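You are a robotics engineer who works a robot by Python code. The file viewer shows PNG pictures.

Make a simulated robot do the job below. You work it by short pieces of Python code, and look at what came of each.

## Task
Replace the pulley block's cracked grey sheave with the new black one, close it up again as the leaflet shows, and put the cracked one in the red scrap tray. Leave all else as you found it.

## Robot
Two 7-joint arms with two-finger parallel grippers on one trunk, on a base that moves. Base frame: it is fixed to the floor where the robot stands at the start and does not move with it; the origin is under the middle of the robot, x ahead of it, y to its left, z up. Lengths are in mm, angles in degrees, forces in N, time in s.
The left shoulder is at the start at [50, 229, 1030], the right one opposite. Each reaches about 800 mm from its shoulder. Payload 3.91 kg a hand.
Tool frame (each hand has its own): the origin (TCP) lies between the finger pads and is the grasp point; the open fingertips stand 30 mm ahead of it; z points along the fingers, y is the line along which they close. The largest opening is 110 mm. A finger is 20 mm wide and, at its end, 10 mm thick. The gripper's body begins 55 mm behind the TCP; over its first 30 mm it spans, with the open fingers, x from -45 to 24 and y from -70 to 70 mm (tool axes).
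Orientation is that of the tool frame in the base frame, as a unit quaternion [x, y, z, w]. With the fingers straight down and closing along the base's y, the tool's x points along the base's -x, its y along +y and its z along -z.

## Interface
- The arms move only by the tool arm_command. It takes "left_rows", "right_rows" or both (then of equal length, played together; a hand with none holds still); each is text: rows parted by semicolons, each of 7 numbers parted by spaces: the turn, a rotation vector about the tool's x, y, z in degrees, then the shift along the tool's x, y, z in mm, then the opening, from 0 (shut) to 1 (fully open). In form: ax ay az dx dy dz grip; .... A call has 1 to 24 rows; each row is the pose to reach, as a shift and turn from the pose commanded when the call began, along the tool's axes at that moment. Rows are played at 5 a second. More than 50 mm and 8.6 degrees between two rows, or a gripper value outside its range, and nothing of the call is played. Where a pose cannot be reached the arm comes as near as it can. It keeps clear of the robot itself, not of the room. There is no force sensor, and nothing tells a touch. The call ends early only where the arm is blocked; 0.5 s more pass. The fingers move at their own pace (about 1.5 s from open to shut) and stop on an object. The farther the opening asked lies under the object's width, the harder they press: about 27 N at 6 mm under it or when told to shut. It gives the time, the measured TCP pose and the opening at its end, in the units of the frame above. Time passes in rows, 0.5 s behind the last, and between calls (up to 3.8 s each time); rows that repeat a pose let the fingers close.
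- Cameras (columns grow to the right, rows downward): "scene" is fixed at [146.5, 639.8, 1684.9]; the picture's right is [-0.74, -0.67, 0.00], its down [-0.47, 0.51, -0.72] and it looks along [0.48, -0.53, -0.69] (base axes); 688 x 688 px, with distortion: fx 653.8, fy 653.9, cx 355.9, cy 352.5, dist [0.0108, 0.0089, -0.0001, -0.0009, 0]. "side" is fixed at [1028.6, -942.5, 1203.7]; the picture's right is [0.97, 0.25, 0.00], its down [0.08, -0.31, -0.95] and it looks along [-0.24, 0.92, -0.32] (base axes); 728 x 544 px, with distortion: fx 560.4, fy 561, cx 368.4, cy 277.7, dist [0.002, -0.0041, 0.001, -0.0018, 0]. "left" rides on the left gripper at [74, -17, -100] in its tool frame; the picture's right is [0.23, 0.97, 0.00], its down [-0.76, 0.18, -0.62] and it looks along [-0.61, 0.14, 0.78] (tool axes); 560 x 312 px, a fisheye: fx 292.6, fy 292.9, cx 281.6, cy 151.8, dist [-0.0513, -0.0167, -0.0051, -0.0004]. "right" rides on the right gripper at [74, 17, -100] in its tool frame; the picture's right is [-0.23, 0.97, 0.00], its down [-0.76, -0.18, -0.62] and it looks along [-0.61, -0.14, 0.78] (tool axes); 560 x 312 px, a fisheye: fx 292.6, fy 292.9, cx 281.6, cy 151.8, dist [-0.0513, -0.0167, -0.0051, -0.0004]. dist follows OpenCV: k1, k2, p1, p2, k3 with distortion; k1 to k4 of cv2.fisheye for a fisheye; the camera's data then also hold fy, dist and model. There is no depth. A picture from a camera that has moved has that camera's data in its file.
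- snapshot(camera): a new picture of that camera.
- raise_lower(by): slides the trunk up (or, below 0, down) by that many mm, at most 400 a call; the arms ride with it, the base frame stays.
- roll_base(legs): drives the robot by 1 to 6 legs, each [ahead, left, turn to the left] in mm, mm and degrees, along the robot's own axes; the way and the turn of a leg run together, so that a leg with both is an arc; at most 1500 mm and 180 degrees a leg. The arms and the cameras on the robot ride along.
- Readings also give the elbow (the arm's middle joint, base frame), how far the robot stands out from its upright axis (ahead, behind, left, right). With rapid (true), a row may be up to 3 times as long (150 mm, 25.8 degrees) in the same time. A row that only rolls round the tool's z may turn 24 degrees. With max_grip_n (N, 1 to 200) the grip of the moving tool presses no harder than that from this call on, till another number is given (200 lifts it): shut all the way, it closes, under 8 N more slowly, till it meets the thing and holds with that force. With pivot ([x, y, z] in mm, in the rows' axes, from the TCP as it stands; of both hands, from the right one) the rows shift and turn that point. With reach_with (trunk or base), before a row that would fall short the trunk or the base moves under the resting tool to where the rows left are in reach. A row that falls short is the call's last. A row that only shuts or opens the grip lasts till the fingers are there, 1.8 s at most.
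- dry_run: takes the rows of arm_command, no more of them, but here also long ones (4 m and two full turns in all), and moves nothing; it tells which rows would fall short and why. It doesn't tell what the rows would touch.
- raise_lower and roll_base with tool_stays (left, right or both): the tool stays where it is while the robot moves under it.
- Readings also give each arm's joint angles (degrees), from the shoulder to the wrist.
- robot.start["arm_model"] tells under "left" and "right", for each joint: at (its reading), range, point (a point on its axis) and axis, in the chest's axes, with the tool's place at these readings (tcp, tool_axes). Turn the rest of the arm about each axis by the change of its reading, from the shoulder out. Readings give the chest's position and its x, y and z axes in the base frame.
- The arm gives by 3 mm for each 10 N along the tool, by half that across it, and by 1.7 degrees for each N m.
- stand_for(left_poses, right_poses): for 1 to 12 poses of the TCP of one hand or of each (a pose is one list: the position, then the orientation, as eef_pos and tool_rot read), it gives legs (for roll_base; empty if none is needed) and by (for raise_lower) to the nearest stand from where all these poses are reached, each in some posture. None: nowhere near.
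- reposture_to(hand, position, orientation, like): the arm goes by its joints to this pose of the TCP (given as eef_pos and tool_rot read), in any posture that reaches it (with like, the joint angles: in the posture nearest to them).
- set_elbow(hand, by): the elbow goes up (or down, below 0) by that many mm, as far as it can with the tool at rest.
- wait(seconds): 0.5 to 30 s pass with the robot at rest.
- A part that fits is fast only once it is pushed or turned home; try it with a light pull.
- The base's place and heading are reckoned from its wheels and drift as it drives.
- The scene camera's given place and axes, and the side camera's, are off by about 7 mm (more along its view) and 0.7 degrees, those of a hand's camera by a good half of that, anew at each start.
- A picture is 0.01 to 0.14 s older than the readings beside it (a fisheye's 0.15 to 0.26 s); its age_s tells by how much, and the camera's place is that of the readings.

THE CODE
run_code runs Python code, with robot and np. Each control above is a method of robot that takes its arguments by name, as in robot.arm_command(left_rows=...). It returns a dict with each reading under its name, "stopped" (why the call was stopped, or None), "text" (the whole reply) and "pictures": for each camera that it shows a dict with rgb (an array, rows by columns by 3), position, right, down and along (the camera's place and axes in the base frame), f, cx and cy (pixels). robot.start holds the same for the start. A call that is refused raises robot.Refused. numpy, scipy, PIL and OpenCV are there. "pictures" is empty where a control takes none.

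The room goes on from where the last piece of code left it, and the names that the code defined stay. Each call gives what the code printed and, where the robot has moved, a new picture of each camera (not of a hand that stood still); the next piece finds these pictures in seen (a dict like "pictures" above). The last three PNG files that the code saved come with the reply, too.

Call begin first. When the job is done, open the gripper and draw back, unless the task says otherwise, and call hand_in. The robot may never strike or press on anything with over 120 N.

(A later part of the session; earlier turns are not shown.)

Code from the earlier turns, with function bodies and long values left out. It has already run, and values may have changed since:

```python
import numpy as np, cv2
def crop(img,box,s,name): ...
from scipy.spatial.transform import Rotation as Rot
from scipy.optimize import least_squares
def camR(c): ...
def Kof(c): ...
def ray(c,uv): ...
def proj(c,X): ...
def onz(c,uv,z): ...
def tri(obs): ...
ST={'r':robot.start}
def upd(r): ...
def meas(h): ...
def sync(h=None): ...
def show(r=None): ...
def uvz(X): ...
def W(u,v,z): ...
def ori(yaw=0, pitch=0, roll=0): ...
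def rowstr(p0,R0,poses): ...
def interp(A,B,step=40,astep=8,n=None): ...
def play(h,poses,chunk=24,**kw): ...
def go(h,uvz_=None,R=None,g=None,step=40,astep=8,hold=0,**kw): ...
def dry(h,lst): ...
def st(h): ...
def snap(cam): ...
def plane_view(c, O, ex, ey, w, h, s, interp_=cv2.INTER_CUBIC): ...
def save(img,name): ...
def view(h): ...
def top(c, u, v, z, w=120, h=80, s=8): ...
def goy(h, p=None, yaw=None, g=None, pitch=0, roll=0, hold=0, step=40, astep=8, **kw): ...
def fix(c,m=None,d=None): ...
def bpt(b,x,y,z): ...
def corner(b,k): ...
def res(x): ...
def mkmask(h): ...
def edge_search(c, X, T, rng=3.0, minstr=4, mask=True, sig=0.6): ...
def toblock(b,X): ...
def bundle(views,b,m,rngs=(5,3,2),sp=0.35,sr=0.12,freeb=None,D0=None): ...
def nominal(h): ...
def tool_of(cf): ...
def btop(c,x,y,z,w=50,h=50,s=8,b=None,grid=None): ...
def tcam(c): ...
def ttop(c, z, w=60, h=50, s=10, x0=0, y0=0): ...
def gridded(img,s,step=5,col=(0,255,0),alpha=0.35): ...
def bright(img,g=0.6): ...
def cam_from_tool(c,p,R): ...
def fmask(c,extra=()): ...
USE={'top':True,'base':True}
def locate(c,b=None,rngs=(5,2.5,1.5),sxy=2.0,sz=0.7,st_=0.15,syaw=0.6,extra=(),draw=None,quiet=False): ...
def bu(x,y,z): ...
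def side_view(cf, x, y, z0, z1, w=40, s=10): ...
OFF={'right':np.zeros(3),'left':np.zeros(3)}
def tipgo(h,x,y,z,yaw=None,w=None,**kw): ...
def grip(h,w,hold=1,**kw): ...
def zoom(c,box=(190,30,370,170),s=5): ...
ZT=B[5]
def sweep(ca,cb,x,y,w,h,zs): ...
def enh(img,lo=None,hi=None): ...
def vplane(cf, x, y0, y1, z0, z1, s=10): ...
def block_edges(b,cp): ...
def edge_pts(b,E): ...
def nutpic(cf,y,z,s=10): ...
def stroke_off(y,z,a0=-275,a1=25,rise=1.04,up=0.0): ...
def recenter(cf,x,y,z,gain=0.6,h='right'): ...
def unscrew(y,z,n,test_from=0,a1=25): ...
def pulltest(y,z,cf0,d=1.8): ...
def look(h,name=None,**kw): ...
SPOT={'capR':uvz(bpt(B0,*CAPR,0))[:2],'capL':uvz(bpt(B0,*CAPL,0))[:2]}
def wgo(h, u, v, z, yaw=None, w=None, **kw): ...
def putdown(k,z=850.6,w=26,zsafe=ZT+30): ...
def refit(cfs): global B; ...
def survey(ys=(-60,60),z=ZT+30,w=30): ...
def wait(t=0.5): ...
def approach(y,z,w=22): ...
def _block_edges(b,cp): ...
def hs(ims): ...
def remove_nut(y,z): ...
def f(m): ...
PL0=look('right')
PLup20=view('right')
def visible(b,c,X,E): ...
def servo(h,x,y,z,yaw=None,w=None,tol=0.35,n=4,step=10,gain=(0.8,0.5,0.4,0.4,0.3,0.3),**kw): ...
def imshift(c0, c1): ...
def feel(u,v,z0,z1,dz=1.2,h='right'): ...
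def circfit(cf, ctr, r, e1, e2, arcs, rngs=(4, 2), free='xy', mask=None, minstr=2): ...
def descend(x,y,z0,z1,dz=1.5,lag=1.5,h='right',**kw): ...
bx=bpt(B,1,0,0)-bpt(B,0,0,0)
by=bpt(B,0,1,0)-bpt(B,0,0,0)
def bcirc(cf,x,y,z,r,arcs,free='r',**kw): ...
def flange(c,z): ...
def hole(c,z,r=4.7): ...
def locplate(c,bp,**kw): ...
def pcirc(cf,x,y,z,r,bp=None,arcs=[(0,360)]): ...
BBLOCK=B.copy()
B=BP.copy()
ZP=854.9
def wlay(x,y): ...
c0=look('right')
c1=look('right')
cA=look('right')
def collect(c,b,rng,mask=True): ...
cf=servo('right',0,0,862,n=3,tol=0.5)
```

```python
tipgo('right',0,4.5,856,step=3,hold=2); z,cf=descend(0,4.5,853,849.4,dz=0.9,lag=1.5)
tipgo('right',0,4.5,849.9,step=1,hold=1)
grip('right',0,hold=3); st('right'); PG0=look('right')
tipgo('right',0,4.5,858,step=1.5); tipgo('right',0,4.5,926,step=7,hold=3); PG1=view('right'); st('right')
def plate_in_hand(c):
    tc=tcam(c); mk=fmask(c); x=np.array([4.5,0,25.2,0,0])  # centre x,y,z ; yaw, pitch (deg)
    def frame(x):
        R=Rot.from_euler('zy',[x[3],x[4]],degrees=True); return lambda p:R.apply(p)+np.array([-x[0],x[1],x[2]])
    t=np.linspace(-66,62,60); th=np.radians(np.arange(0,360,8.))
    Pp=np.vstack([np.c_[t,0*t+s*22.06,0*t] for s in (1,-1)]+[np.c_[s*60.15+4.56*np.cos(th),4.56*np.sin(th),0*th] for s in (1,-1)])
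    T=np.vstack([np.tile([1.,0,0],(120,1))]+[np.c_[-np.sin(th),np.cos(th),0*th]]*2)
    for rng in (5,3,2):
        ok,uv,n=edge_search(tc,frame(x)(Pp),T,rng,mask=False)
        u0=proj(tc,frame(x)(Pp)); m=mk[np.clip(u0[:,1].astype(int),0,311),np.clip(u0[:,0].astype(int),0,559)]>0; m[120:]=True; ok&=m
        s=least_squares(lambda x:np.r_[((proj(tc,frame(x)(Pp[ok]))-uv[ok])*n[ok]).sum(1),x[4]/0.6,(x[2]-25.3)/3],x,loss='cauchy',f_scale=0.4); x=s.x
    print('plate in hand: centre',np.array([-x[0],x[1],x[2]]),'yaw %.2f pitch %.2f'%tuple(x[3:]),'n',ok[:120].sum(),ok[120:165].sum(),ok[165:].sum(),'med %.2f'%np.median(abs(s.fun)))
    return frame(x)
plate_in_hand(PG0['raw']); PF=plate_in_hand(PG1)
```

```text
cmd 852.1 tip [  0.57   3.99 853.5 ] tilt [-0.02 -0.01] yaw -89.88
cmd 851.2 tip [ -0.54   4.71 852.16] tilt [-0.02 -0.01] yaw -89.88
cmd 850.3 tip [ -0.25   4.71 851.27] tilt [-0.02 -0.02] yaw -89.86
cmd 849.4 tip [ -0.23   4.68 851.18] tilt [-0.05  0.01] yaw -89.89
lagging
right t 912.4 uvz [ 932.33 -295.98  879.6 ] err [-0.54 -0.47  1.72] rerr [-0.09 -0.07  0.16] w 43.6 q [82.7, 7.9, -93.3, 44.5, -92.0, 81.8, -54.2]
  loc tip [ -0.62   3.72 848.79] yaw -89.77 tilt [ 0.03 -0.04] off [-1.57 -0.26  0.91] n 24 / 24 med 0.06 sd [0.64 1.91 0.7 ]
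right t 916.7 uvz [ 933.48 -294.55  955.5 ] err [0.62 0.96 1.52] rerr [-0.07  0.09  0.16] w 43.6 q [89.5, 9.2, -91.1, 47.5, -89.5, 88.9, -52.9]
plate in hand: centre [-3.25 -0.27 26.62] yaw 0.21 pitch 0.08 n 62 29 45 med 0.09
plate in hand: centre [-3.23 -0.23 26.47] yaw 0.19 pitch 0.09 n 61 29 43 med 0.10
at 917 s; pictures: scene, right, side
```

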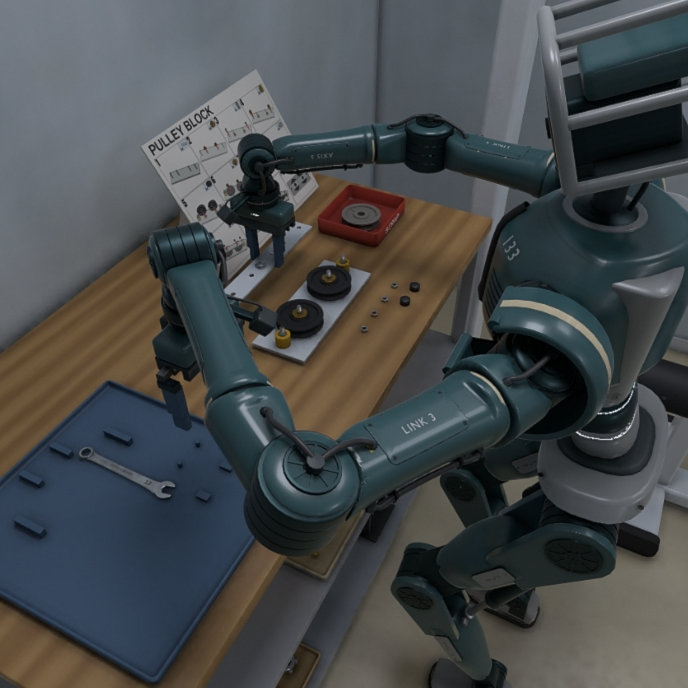

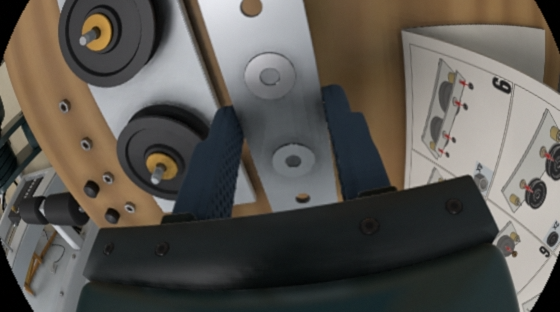

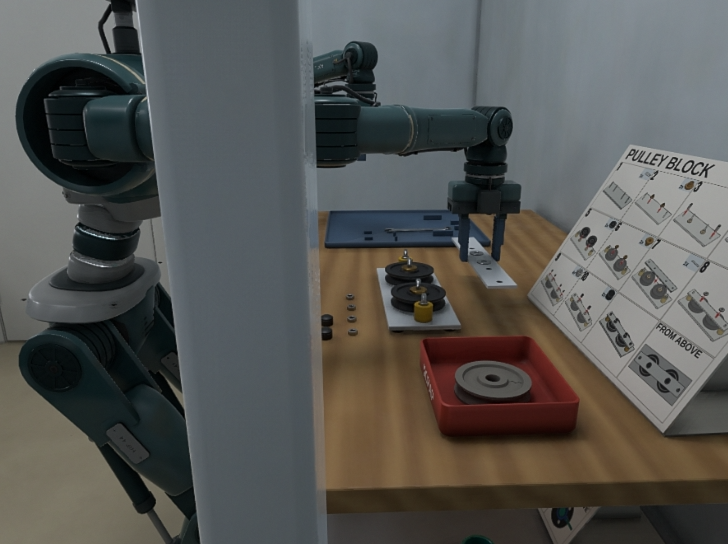

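```python
B=BBLOCK.copy(); USE.update(top=False,base=True,near=True); OFF['right']=np.array([-0.2,-0.5,1.6])
def plate_err(c,PF,quiet=False,y_ref=59.85):
    hullp=[PF(np.array([x,y,z])) for x in (-75,72) for y in (-24,24) for z in (0,5)]
    ex=[[PF(np.array([x,y,z])) for x in (x0,x0+15) for y in (-23,23) for z in (0,5)] for x0 in range(-90,75,15)]
    cf=locate(c,extra=ex,quiet=True,sz=2); mk=fmask(c,ex)
    p,r_,inf=circfit(cf,bpt(B,0,59.85,887.7),44.6,bx,by,[(170,370)],free='',mask=mk); q=toblock(B,p)[0]
    dy=y_ref-q[1]
    pt,Rt=cf['tool']; pt=pt+dy*by
    H=toblock(B,pt+Rt.apply(PF(np.array([[s,0,4.3] for s in (123.25,60.15,-60.15,-123.25)]))))
    E=H-np.array([[0,s,0] for s in (123.25,60.15,-60.15,-123.25)])
    e=E.mean(0); yaw=-np.degrees((E[0,0]-E[3,0])/246.5)
    if not quiet: print('plate off x %.2f y %.2f yaw %.2f | underside z'%(e[0],e[1],yaw),E[:,2],'| sheave',q[:2],inf,'n',cf['nin'],'tip',cf['tip'])
    cf['raw']=c; return e,yaw,cf
PFold=plate_in_hand(PLup14)
for c in (PL0['raw'],PLup8,PLup14,PLup20): plate_err(c,PFold)
tipgo('right',0.2,3.2,926,-90.2,step=8,hold=1); tipgo('right',0.2,3.2,912,step=4,hold=3)
e,yw,cf=plate_err(view('right'),PF)
save(zoom(cf['raw'],(215,0,295,50),10),'a.png')
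```

```text
plate in hand: centre [-2.33 -0.21 24.96] yaw -0.05 pitch 0.50 n 59 2 45 med 0.15
plate off x -0.43 y -3.71 yaw -0.19 | underside z [892.76 892.29 891.4  890.93] | sheave [ 0.06 60.85] (34, 67, 0.18) n 31 tip [ -0.21  -0.41 891.1 ]
plate off x -0.23 y -3.59 yaw -0.24 | underside z [897.99 897.56 896.74 896.32] | sheave [ 0.13 60.5 ] (33, 67, 0.13) n 30 tip [ -0.01  -0.65 896.41]
plate off x -0.86 y -3.86 yaw -0.14 | underside z [905.14 904.7  903.85 903.4 ] | sheave [ 0.02 60.98] (30, 67, 0.12) n 33 tip [ -0.64  -0.44 903.53]
plate off x -0.96 y -3.26 yaw -0.11 | underside z [911.84 911.37 910.46 909.99] | sheave [ 0.02 60.43] (28, 67, 0.11) n 35 tip [ -0.74  -0.39 910.17]
plate off x 0.49 y 0.71 yaw -0.00 | underside z [910.4  910.32 910.15 910.07] | sheave [ 0.   59.74] (31, 67, 0.07) n 31 tip [  0.7    3.82 911.  ]
at 921 s; pictures: scene, right, side, a.png
```

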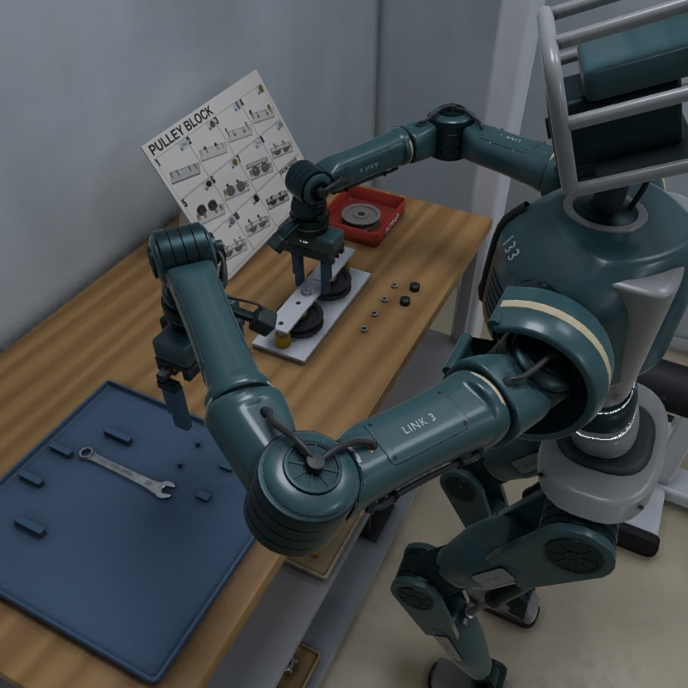

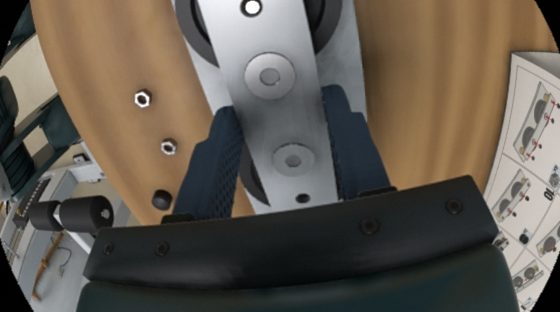

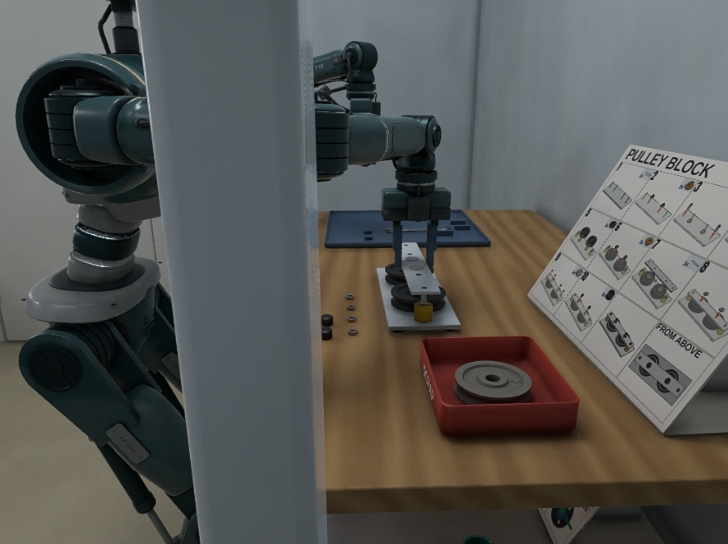

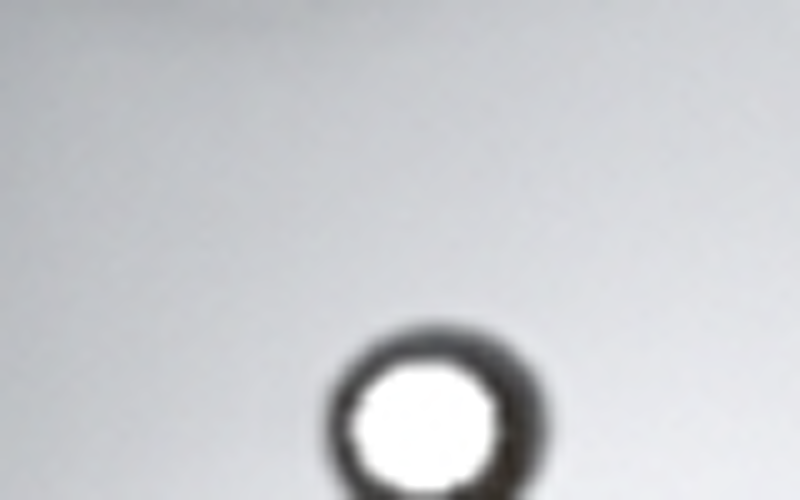

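```python
def stud_err(cf,PF):
    pt,Rt=cf['tool']
    p,r_,inf=circfit(cf,bpt(B,0,60.15,907.2),3.2,bx,by,[(0,360)],free='r',rngs=(2.5,1.5))
    hq=toblock(B,pt+Rt.apply(PF(np.array([60.15,0,2.]))))[0]; q=toblock(B,p)[0]
    print('   hole minus stud',(hq-q)[:2],'r %.2f'%r_,inf); return (hq-q)[:2]
es=stud_err(cf,PF)
tx,ty=0.2,3.2
for i in range(3):
    g=(0.8,0.5,0.5)[i]
    tx-=g*e[0]; ty-=g*(e[1]+es[1])/2
    tipgo('right',tx,ty,910.5,step=2,hold=3); e,yw,cf=plate_err(view('right'),PF); es=stud_err(cf,PF)
    if abs(e[0])<0.3 and abs(e[1]+es[1])/2<0.35: break
print(tx,ty)
```

```text
hole minus stud [0.61 0.96] r 3.17 (85, 120, 0.05)
plate off x 0.21 y -1.01 yaw -0.07 | underside z [908.47 908.37 908.19 908.09] | sheave [ 0.06 60.94] (30, 67, 0.06) n 31 tip [  0.43   3.3  909.05]
   hole minus stud [ 0.36 -0.6 ] r 3.20 (67, 120, 0.04)
plate off x -0.06 y 0.12 yaw -0.03 | underside z [909.01 908.92 908.75 908.66] | sheave [ 0.06 60.49] (31, 67, 0.06) n 31 tip [  0.16   3.97 909.6 ]
   hole minus stud [0.1 0.4] r 3.23 (77, 120, 0.05)
-0.2937824718308872 2.9336671801326104
at 923 s; pictures: scene, side
```

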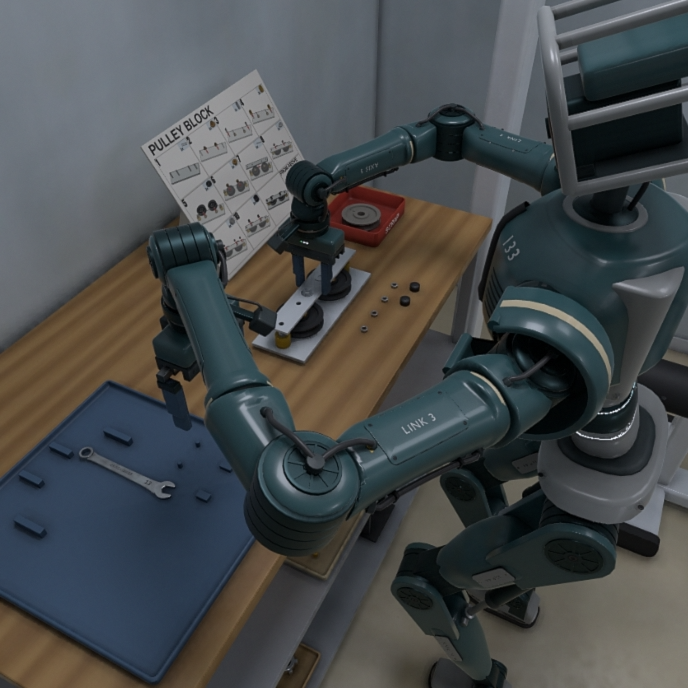

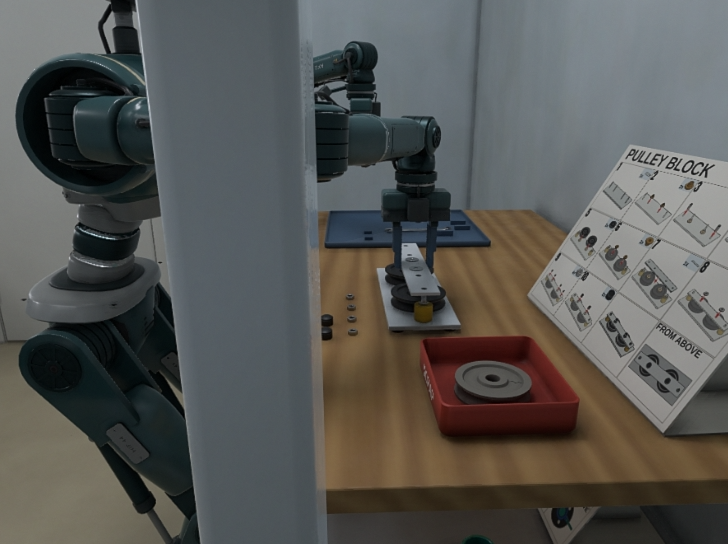

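```python
z=910.5
while z>890.6:
    z-=1.5; tipgo('right',tx,ty,z,step=1,hold=1); c=view('right'); e,yw,cf=plate_err(c,PF,quiet=True)
    print('cmd %.1f'%z,'tip z %.2f'%cf['tip'][2],'e',e[:2],'yaw %.2f'%yw,'tilt',cf['tilt'])
    if cf['tip'][2]-z>1.8: print('lag'); break
plate_in_hand(c)
sd_=snap('side'); crop(sd_['rgb'],(370,235,470,335),8,'b.png')
```

```text
cmd 909.0 tip z 908.66 e [ 0.32 -0.07] yaw -0.04 tilt [-0.05 -0.  ]
cmd 907.5 tip z 906.86 e [ 0.33 -0.15] yaw -0.09 tilt [ 0.04 -0.01]
cmd 906.0 tip z 906.15 e [-0.25 -0.71] yaw -0.04 tilt [ 0.03 -0.02]
cmd 904.5 tip z 903.61 e [-0.47  0.14] yaw -0.06 tilt [ 0.09 -0.  ]
cmd 903.0 tip z 902.84 e [-1.   -0.31] yaw -0.13 tilt [-0.    0.02]
cmd 901.5 tip z 901.36 e [-0.59 -0.48] yaw -0.19 tilt [-0.01  0.01]
cmd 900.0 tip z 899.85 e [-0.18 -0.61] yaw -0.14 tilt [-0.    0.01]
cmd 898.5 tip z 895.59 e [-0.48 -0.72] yaw -0.11 tilt [ 0. -0.]
cmd 897.0 tip z 896.39 e [ 0.38 -0.69] yaw -0.13 tilt [-0.08  0.01]
cmd 895.5 tip z 895.16 e [-0.27 -1.07] yaw -0.10 tilt [-0.01  0.  ]
cmd 894.0 tip z 894.24 e [-0.01  0.07] yaw -0.10 tilt [-0.08  0.02]
cmd 892.5 tip z 892.92 e [ 0.29 -0.35] yaw -0.11 tilt [0.   0.01]
cmd 891.0 tip z 892.89 e [ 0.45 -0.41] yaw -0.12 tilt [0.   0.01]
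lag
plate in hand: centre [-3.38 -0.13 26.03] yaw 0.15 pitch -0.17 n 57 23 40 med 0.13
at 933 s; pictures: scene, right, side, b.png
```

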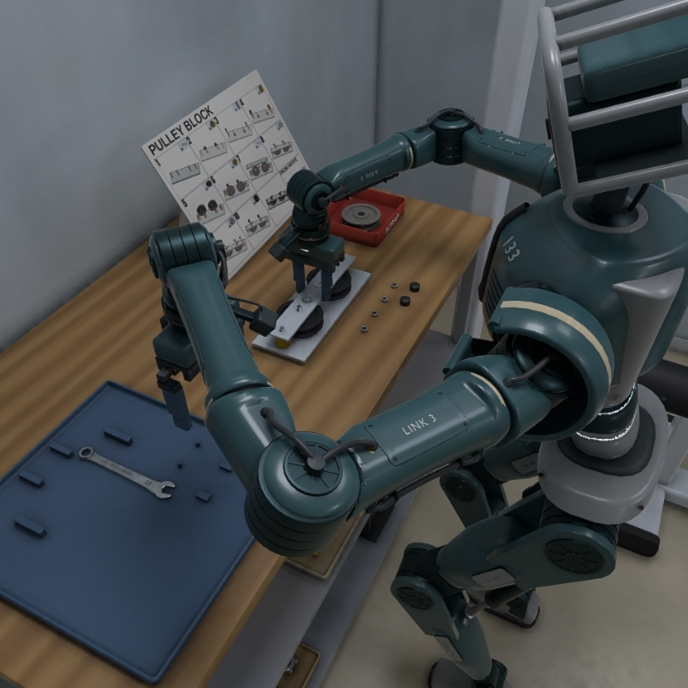

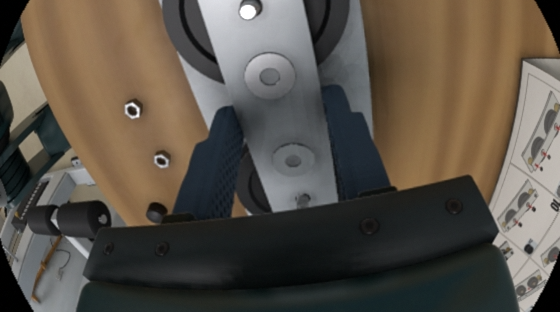

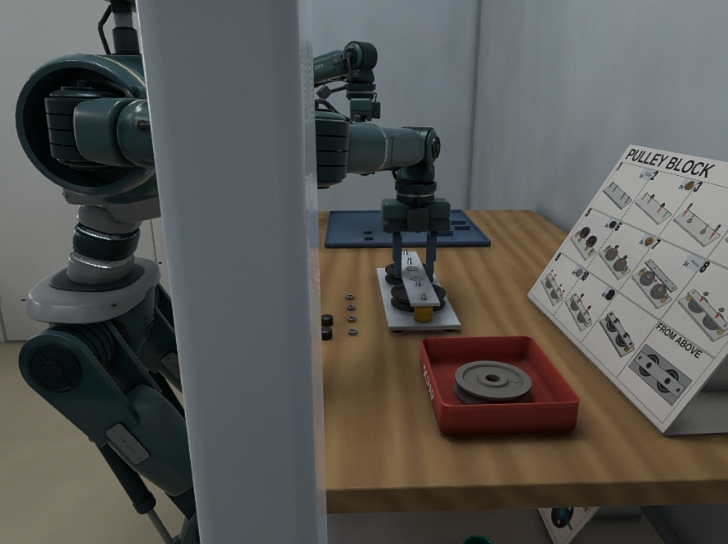

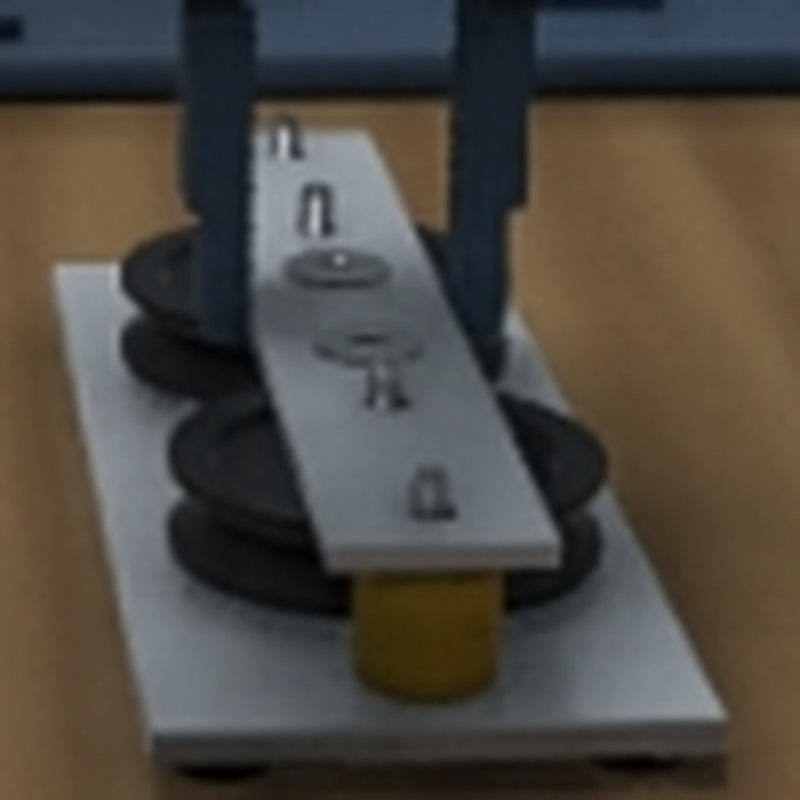

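```python
tipgo('right',tx,ty,892.8,step=1,hold=1); grip('right',58,hold=2); tipgo('right',0,0,925,step=6)
USE.update(top=True,base=True,near=False)
goy('right',None,B[2],hold=1); cf=servo('right',0,0,925,n=3,tol=0.6)
WS={}
def kcirc(cf,x,y,z,r,arcs=[(0,360)],**kw):
    p,r_,inf=circfit(cf,bpt(B,x,y,z),r,bx,by,arcs,free='r',**kw); q=toblock(B,p)[0]; print('   circ',q,'r %.2f'%r_,inf); return q
for y in (-26,26): WS[y]=kcirc(cf,0,y,ZT+2,4.5,rngs=(4,2,2))
save(gridded(bright(btop(cf,0,0,ZT+2,160,56,8),1.0),8,2,alpha=.2),'a.png')
```

```text
loc tip [  0.11   0.41 924.17] yaw 0.06 tilt [0.12 0.07] off [-0.16 -0.12  0.77] n 115 / 116 med 0.13 sd [0.2  0.43 0.12]
  loc tip [  0.11   0.51 925.24] yaw 0.09 tilt [0.12 0.08] off [-0.09  0.3   1.18] n 116 / 117 med 0.12 sd [0.2  0.43 0.12]
   circ [  0.67 -26.15 898.53] r 4.74 (120, 120, 0.08)
   circ [  0.19  26.08 898.53] r 4.65 (120, 120, 0.15)
at 940 s; pictures: scene, right, side, a.png
```

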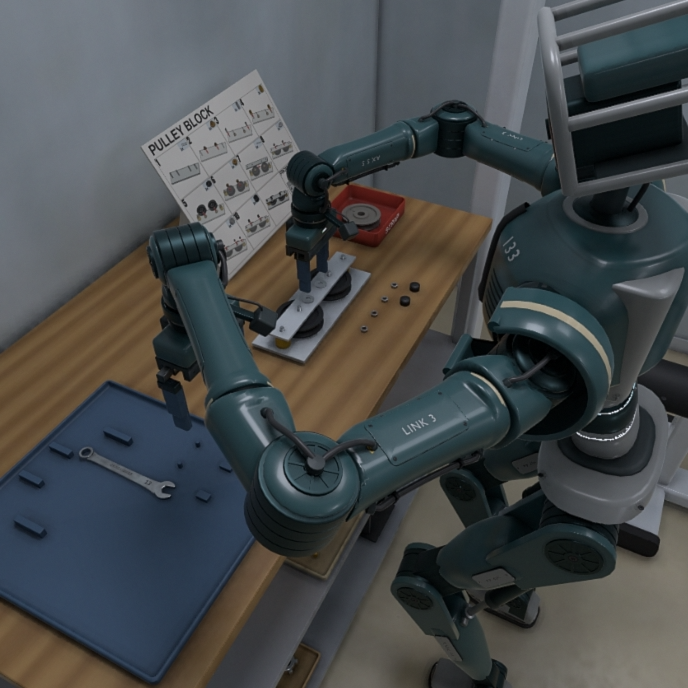

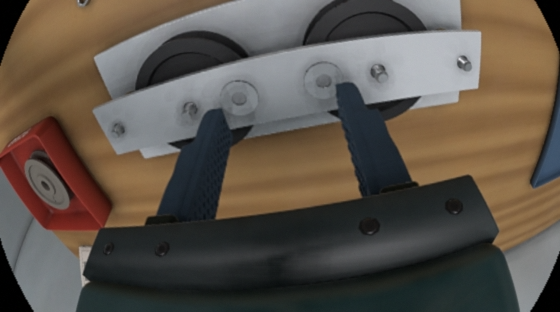

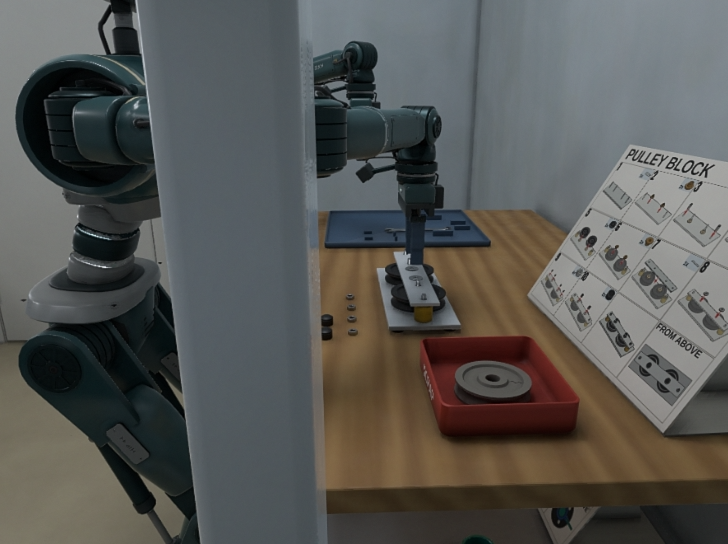

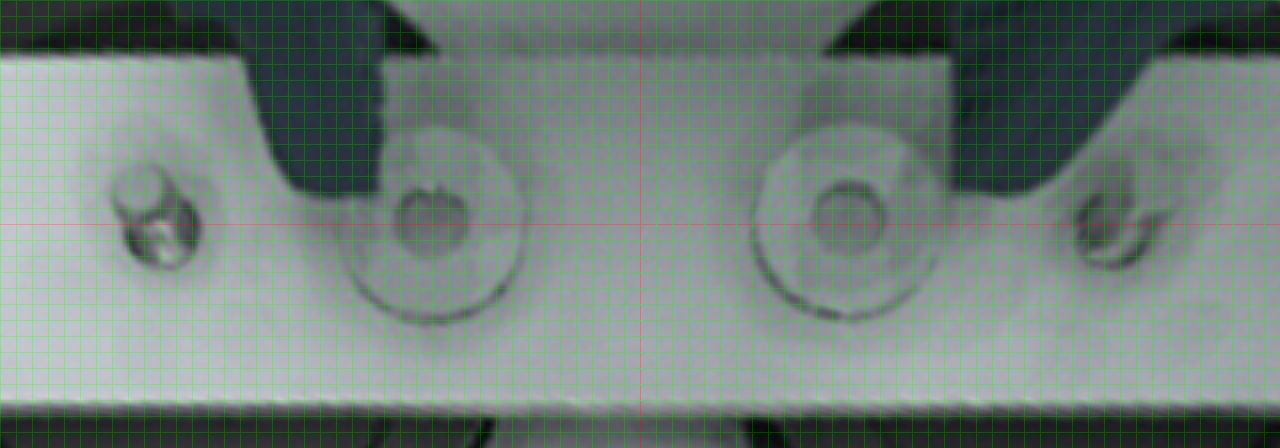

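```python
def wpick(x,y):
    tipgo('right',x,y,ZT+16,0,w=31,hold=2)
    servo('right',x,y,ZT+14,n=2,tol=0.6,quiet=True)
    cf=servo('right',x,y,ZT+3,n=4,tol=0.35,quiet=True,step=4)
    z,cf=descend(x,y,ZT+2,ZT-2.4,dz=1.1,lag=2.3)
    tipgo('right',x,y,z+1.0,step=1,hold=1)
    grip('right',0,hold=4,max_grip_n=14); c0=look('right'); print('w',ST['r']['right_grip_width'])
    tipgo('right',x,y,ZT+4,step=1); tipgo('right',x,y,ZT+16,step=3,hold=2); c1=look('right'); print('w',ST['r']['right_grip_width'])
    hole(c0['raw'],28,4.5); hp,_=hole(c1['raw'],28,4.5)
    return c0,c1,hp
c0,c1,hp=wpick(*WS[-26][:2])
cf=servo('right',hp[0],-60.15-hp[1],ZT+14,n=5,tol=0.3,step=6)
save(hs([zoom(c['raw'],(230,60,335,170),4) for c in (c0,c1,cf)]),'a.png')
```

```text
cmd 897.4 tip [  1.55 -26.89 898.88] tilt [0.16 0.11] yaw 0.12
cmd 896.3 tip [  0.63 -26.7  897.79] tilt [0.14 0.07] yaw 0.08
cmd 895.2 tip [  0.67 -26.94 897.64] tilt [0.18 0.05] yaw 0.14
lagging
  loc tip [  0.55 -26.57 897.56] yaw 0.17 tilt [0.17 0.06] off [-0.15 -0.45  1.59] n 96 / 97 med 0.12 sd [0.24 0.4  0.14]
w 21.6
  loc tip [  0.94 -26.41 913.21] yaw 0.13 tilt [0.22 0.05] off [ 0.21 -0.28  0.94] n 102 / 102 med 0.15 sd [0.25 0.41 0.14]
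w 21.6
  hole [ 0.46 -0.   28.  ] r 4.38 (120, 120, 0.17)
  hole [ 1.14  0.15 28.  ] r 3.87 (120, 120, 0.2)
  loc tip [  1.75 -61.06 910.8 ] yaw 0.08 tilt [0.26 0.03] off [ 0.54 -0.76  0.53] n 89 / 90 med 0.14 sd [0.34 0.34 0.32]
  loc tip [  1.11 -59.82 910.89] yaw 0.15 tilt [0.24 0.02] off [ 0.39 -0.13  0.84] n 89 / 91 med 0.12 sd [0.34 0.34 0.31]
  loc tip [  1.08 -59.74 910.77] yaw 0.16 tilt [0.23 0.04] off [0.34 0.18 0.9 ] n 89 / 91 med 0.13 sd [0.34 0.34 0.31]
  loc tip [  1.06 -59.78 910.8 ] yaw 0.15 tilt [0.24 0.04] off [0.29 0.37 1.02] n 90 / 91 med 0.13 sd [0.34 0.34 0.31]
  loc tip [  0.94 -59.64 911.  ] yaw 0.13 tilt [0.25 0.01] off [0.12 0.73 1.34] n 88 / 91 med 0.13 sd [0.35 0.34 0.32]
at 957 s; pictures: scene, right, side, a.png
```

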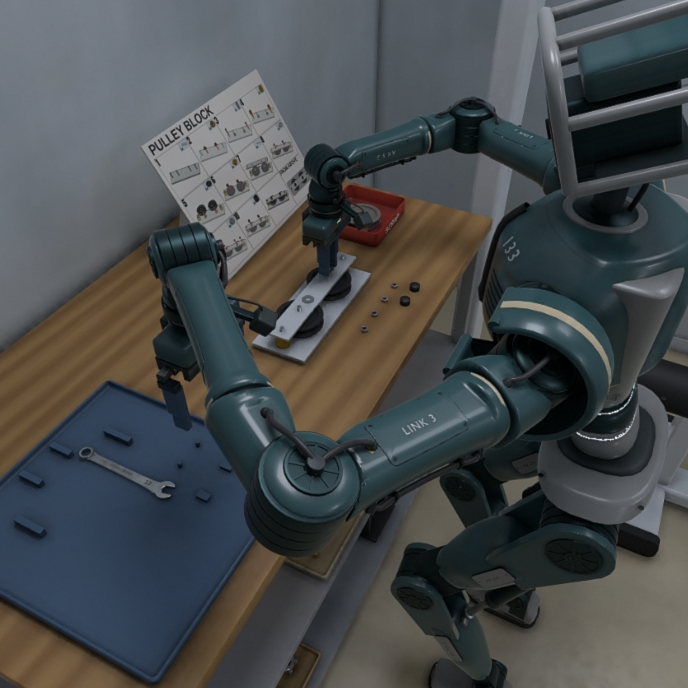

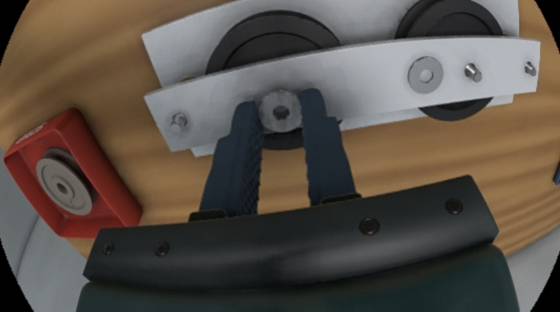

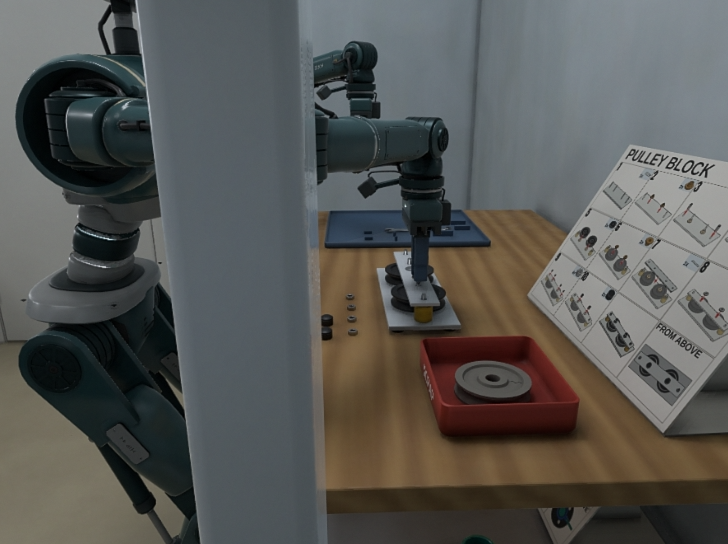

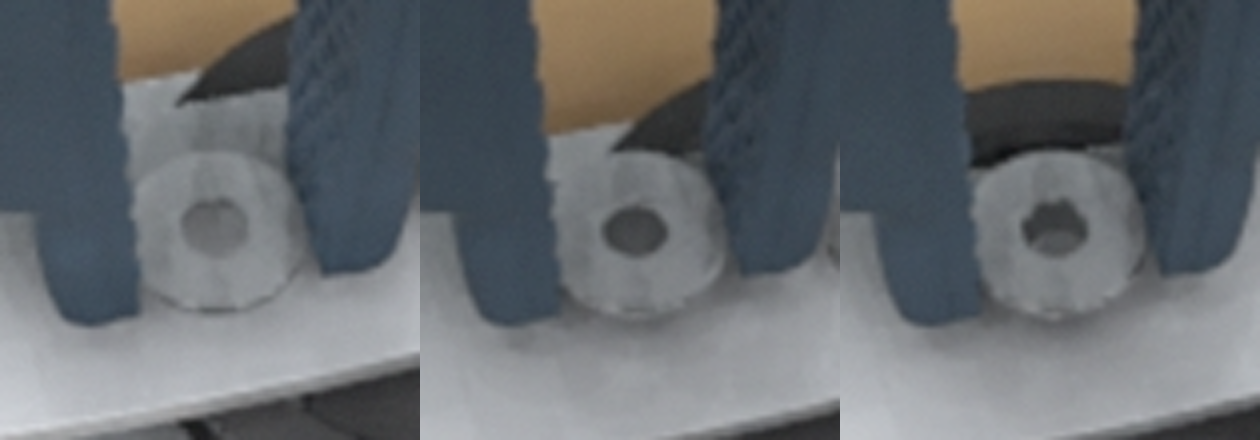

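```python
cf=servo('right',-0.1,-60.15,ZT+14,n=5,tol=0.35,step=6)
z,cf=descend(-0.1,-60.15,ZT+14,ZT-0.6,dz=1.5,lag=1.9)
save(zoom(cf['raw'],(230,60,335,170),5),'a.png')
```

```text
loc tip [ -0.08 -59.96 911.05] yaw 0.17 tilt [0.27 0.02] off [0.34 0.26 1.38] n 87 / 91 med 0.16 sd [0.36 0.34 0.33]
  loc tip [  0.32 -60.47 909.53] yaw 0.20 tilt [0.21 0.08] off [ 0.79 -0.13  0.28] n 88 / 89 med 0.13 sd [0.35 0.34 0.32]
  loc tip [  0.34 -60.3  910.43] yaw 0.17 tilt [0.22 0.04] off [ 1.02 -0.09  0.68] n 86 / 89 med 0.12 sd [0.35 0.34 0.32]
  loc tip [ -0.75 -60.56 910.67] yaw 0.19 tilt [0.23 0.01] off [ 0.11 -0.42  0.89] n 88 / 90 med 0.13 sd [0.35 0.34 0.31]
  loc tip [  0.14 -60.3  909.85] yaw 0.11 tilt [0.2  0.02] off [ 0.74 -0.31  0.12] n 89 / 90 med 0.13 sd [0.35 0.34 0.33]
cmd 909.0 tip [  0.09 -60.55 908.57] tilt [0.23 0.05] yaw 0.19
cmd 907.5 tip [  0.15 -60.61 907.35] tilt [0.23 0.06] yaw 0.18
cmd 906.0 tip [ -0.07 -60.54 906.45] tilt [0.24 0.05] yaw 0.18
cmd 904.5 tip [  0.05 -60.68 905.16] tilt [0.23 0.07] yaw 0.20
cmd 903.0 tip [ -0.08 -60.72 903.16] tilt [0.23 0.08] yaw 0.20
cmd 901.5 tip [ -0.34 -59.83 901.64] tilt [0.24 0.06] yaw 0.20
cmd 900.0 tip [ -0.24 -59.9  900.46] tilt [0.24 0.07] yaw 0.20
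cmd 898.5 tip [ -0.21 -59.92 898.4 ] tilt [0.25 0.05] yaw 0.18
cmd 897.0 tip [ -0.22 -59.76 897.39] tilt [0.22 0.05] yaw 0.18
cmd 895.9 tip [ -0.22 -59.77 897.39] tilt [0.2  0.06] yaw 0.19
at 968 s; pictures: scene, right, side, a.png
```

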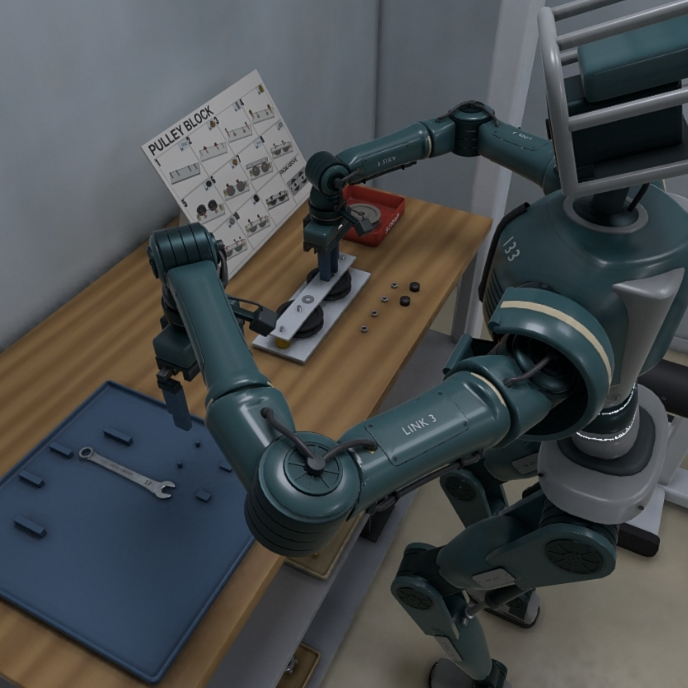

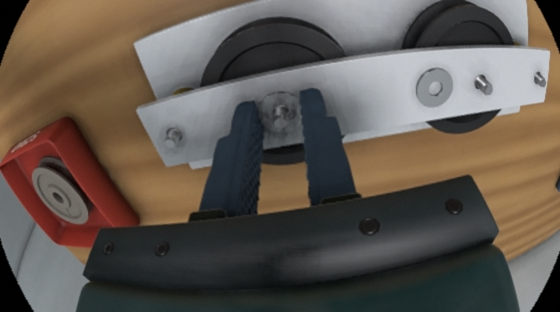

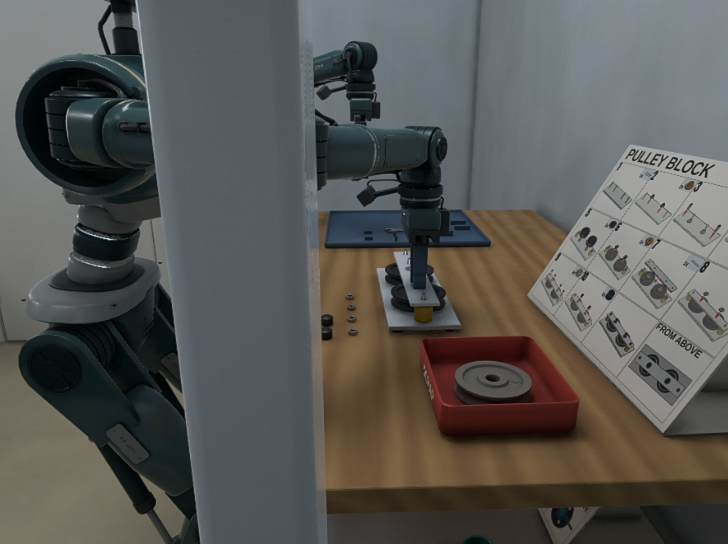

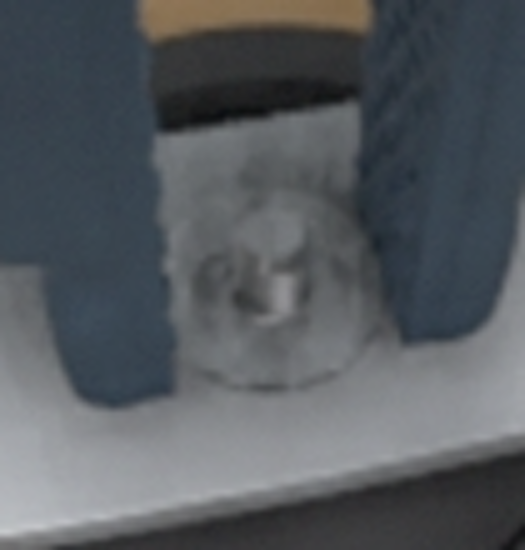

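```python
tipgo('right',-0.1,-60.15,897.3,step=1,hold=1); grip('right',31,hold=2); tipgo('right',0,-60.15,ZT+17,step=4,hold=2); cw=look('right')
c0,c1,hp=wpick(*WS[26][:2])
p0,_=hole(c0['raw'],30+c0['tip'][2]-(ZT+2),4.5); print('washer in hand',p0)
cf=servo('right',float(np.clip(p0[0],-0.7,0.7)),60.15-float(np.clip(p0[1],-0.4,0.4)),ZT+14,n=6,tol=0.35,step=6)
save(hs([zoom(c['raw'],(230,60,335,170),3) for c in (cw,c0,c1,cf)]),'a.png')
```

```text
loc tip [ -0.2  -60.27 912.78] yaw 0.14 tilt [0.24 0.03] off [ 0.29 -0.3   0.06] n 82 / 84 med 0.15 sd [0.35 0.35 0.31]
cmd 897.4 tip [  0.1   26.23 898.3 ] tilt [ 0.19 -0.01] yaw 0.09
cmd 896.3 tip [  0.02  26.44 897.59] tilt [ 0.14 -0.01] yaw 0.10
cmd 895.2 tip [ -0.03  26.45 897.6 ] tilt [ 0.19 -0.01] yaw 0.10
lagging
  loc tip [ -0.2   26.57 897.6 ] yaw 0.11 tilt [ 0.2 -0. ] off [-0.04 -0.    2.51] n 95 / 95 med 0.12 sd [0.15 0.42 0.19]
w 21.9
  loc tip [ -0.29  26.67 911.82] yaw 0.17 tilt [ 0.22 -0.01] off [-0.14  0.09  0.43] n 98 / 100 med 0.16 sd [0.17 0.42 0.2 ]
w 21.6
  hole [ 0.09  0.03 28.  ] r 4.45 (120, 120, 0.15)
  hole [ 0.81  0.1  28.  ] r 3.87 (120, 120, 0.17)
  hole [-0.54 -0.12 29.07] r 4.48 (120, 120, 0.15)
washer in hand [-0.54 -0.12 29.07]
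  loc tip [ -0.84  60.79 910.32] yaw 0.09 tilt [ 0.16 -0.09] off [0.07 0.07 0.93] n 86 / 87 med 0.14 sd [0.26 0.37 0.32]
  loc tip [ -0.57  59.92 910.18] yaw 0.10 tilt [ 0.2  -0.08] off [ 0.09 -0.39  0.62] n 86 / 87 med 0.13 sd [0.24 0.37 0.32]
  loc tip [ -0.6   59.9  910.19] yaw 0.11 tilt [ 0.2  -0.08] off [ 0.05 -0.59  0.46] n 86 / 87 med 0.14 sd [0.24 0.37 0.32]
  loc tip [ -0.62  59.93 910.21] yaw 0.11 tilt [ 0.2  -0.07] off [ 0.01 -0.71  0.35] n 86 / 87 med 0.13 sd [0.25 0.37 0.32]
at 988 s; pictures: scene, right, side, a.png
```

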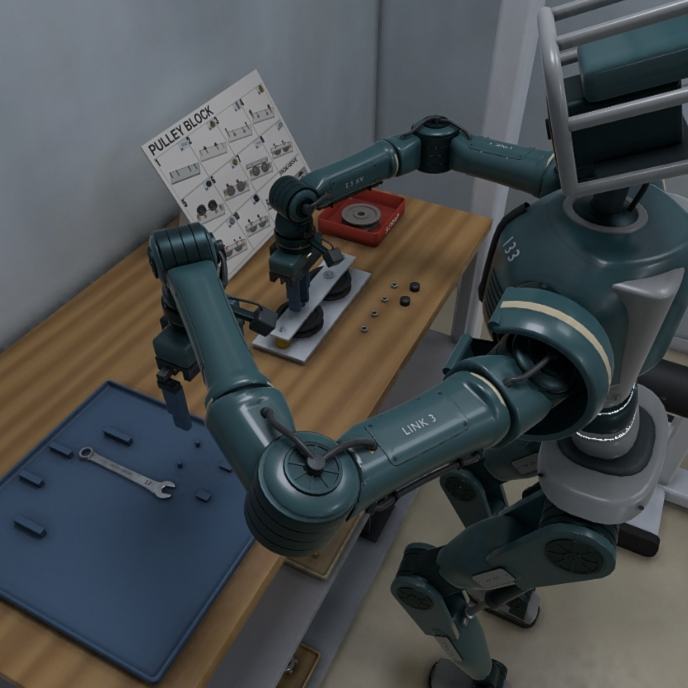

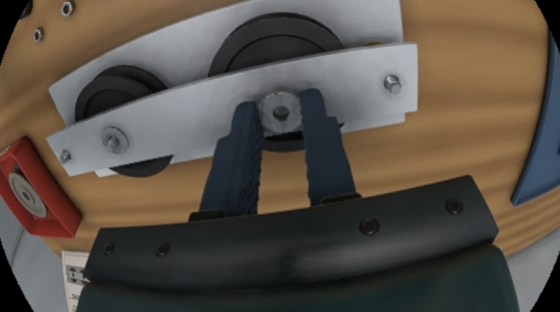

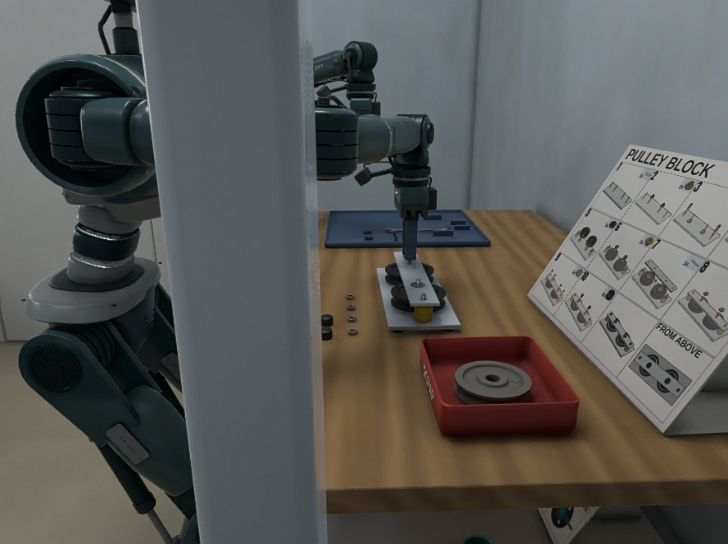

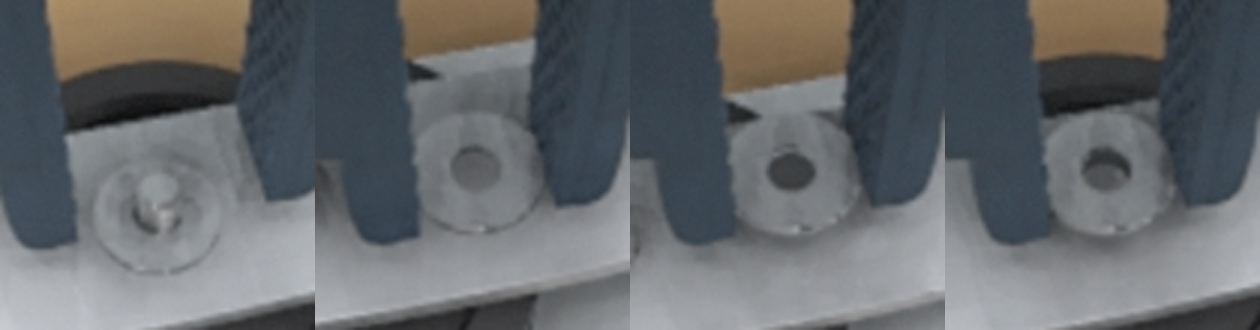

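```python
z,cf=descend(-0.5,60.2,ZT+14,ZT-0.6,dz=1.5,lag=1.9)
assert cf['tip'][2]<898.3
tipgo('right',-0.5,60.2,897.2,step=1,hold=1); grip('right',31,hold=2); tipgo('right',0,60.15,ZT+18,step=4,hold=2); cw=look('right')
tipgo('right',0,60,ZT+30)
u_,v_=SPOT['n0']; wgo('right',u_,v_,ZT+30,0,w=24,max_grip_n=200); wgo('right',u_,v_,866,step=15,hold=4); c=view('right'); st('right')
save(hs([zoom(cw['raw'],(230,50,335,160),4),gridded(bright(ttop(c,30+867.3-856.6,40,40,11),.8),11,2,alpha=.2)]),'a.png')
```

```text
cmd 909.0 tip [  0.21  60.39 910.22] tilt [ 0.2  -0.06] yaw 0.14
cmd 907.5 tip [ -0.02  60.17 909.11] tilt [ 0.23 -0.08] yaw 0.10
cmd 906.0 tip [  0.11  60.19 907.58] tilt [ 0.18 -0.07] yaw 0.09
cmd 904.5 tip [ -0.19  60.3  905.38] tilt [ 0.23 -0.05] yaw 0.13
cmd 903.0 tip [ -0.4   60.19 903.85] tilt [ 0.2  -0.06] yaw 0.10
cmd 901.5 tip [ -0.45  60.42 902.7 ] tilt [ 0.2  -0.13] yaw 0.06
cmd 900.0 tip [ -0.52  60.14 900.8 ] tilt [ 0.18 -0.06] yaw 0.11
cmd 898.5 tip [ -0.44  60.2  899.06] tilt [ 0.21 -0.07] yaw 0.12
cmd 897.0 tip [ -0.38  60.19 898.05] tilt [ 0.16 -0.06] yaw 0.09
cmd 895.9 tip [ -0.48  60.26 897.61] tilt [ 0.19 -0.02] yaw 0.12
  loc tip [ -0.01  60.63 914.6 ] yaw 0.13 tilt [0.22 0.02] off [0.05 0.06 0.73] n 83 / 84 med 0.13 sd [0.23 0.37 0.32]
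right t 1002.5 uvz [ 714.64 -424.24  897.6 ] err [-1.05  0.95  1.6 ] rerr [-0.11  0.02  0.18] w 23.5 q [80.7, 56.1, -91.9, 118.8, -99.4, 84.3, -117.0]
at 1003 s; pictures: scene, right, side, a.png
```

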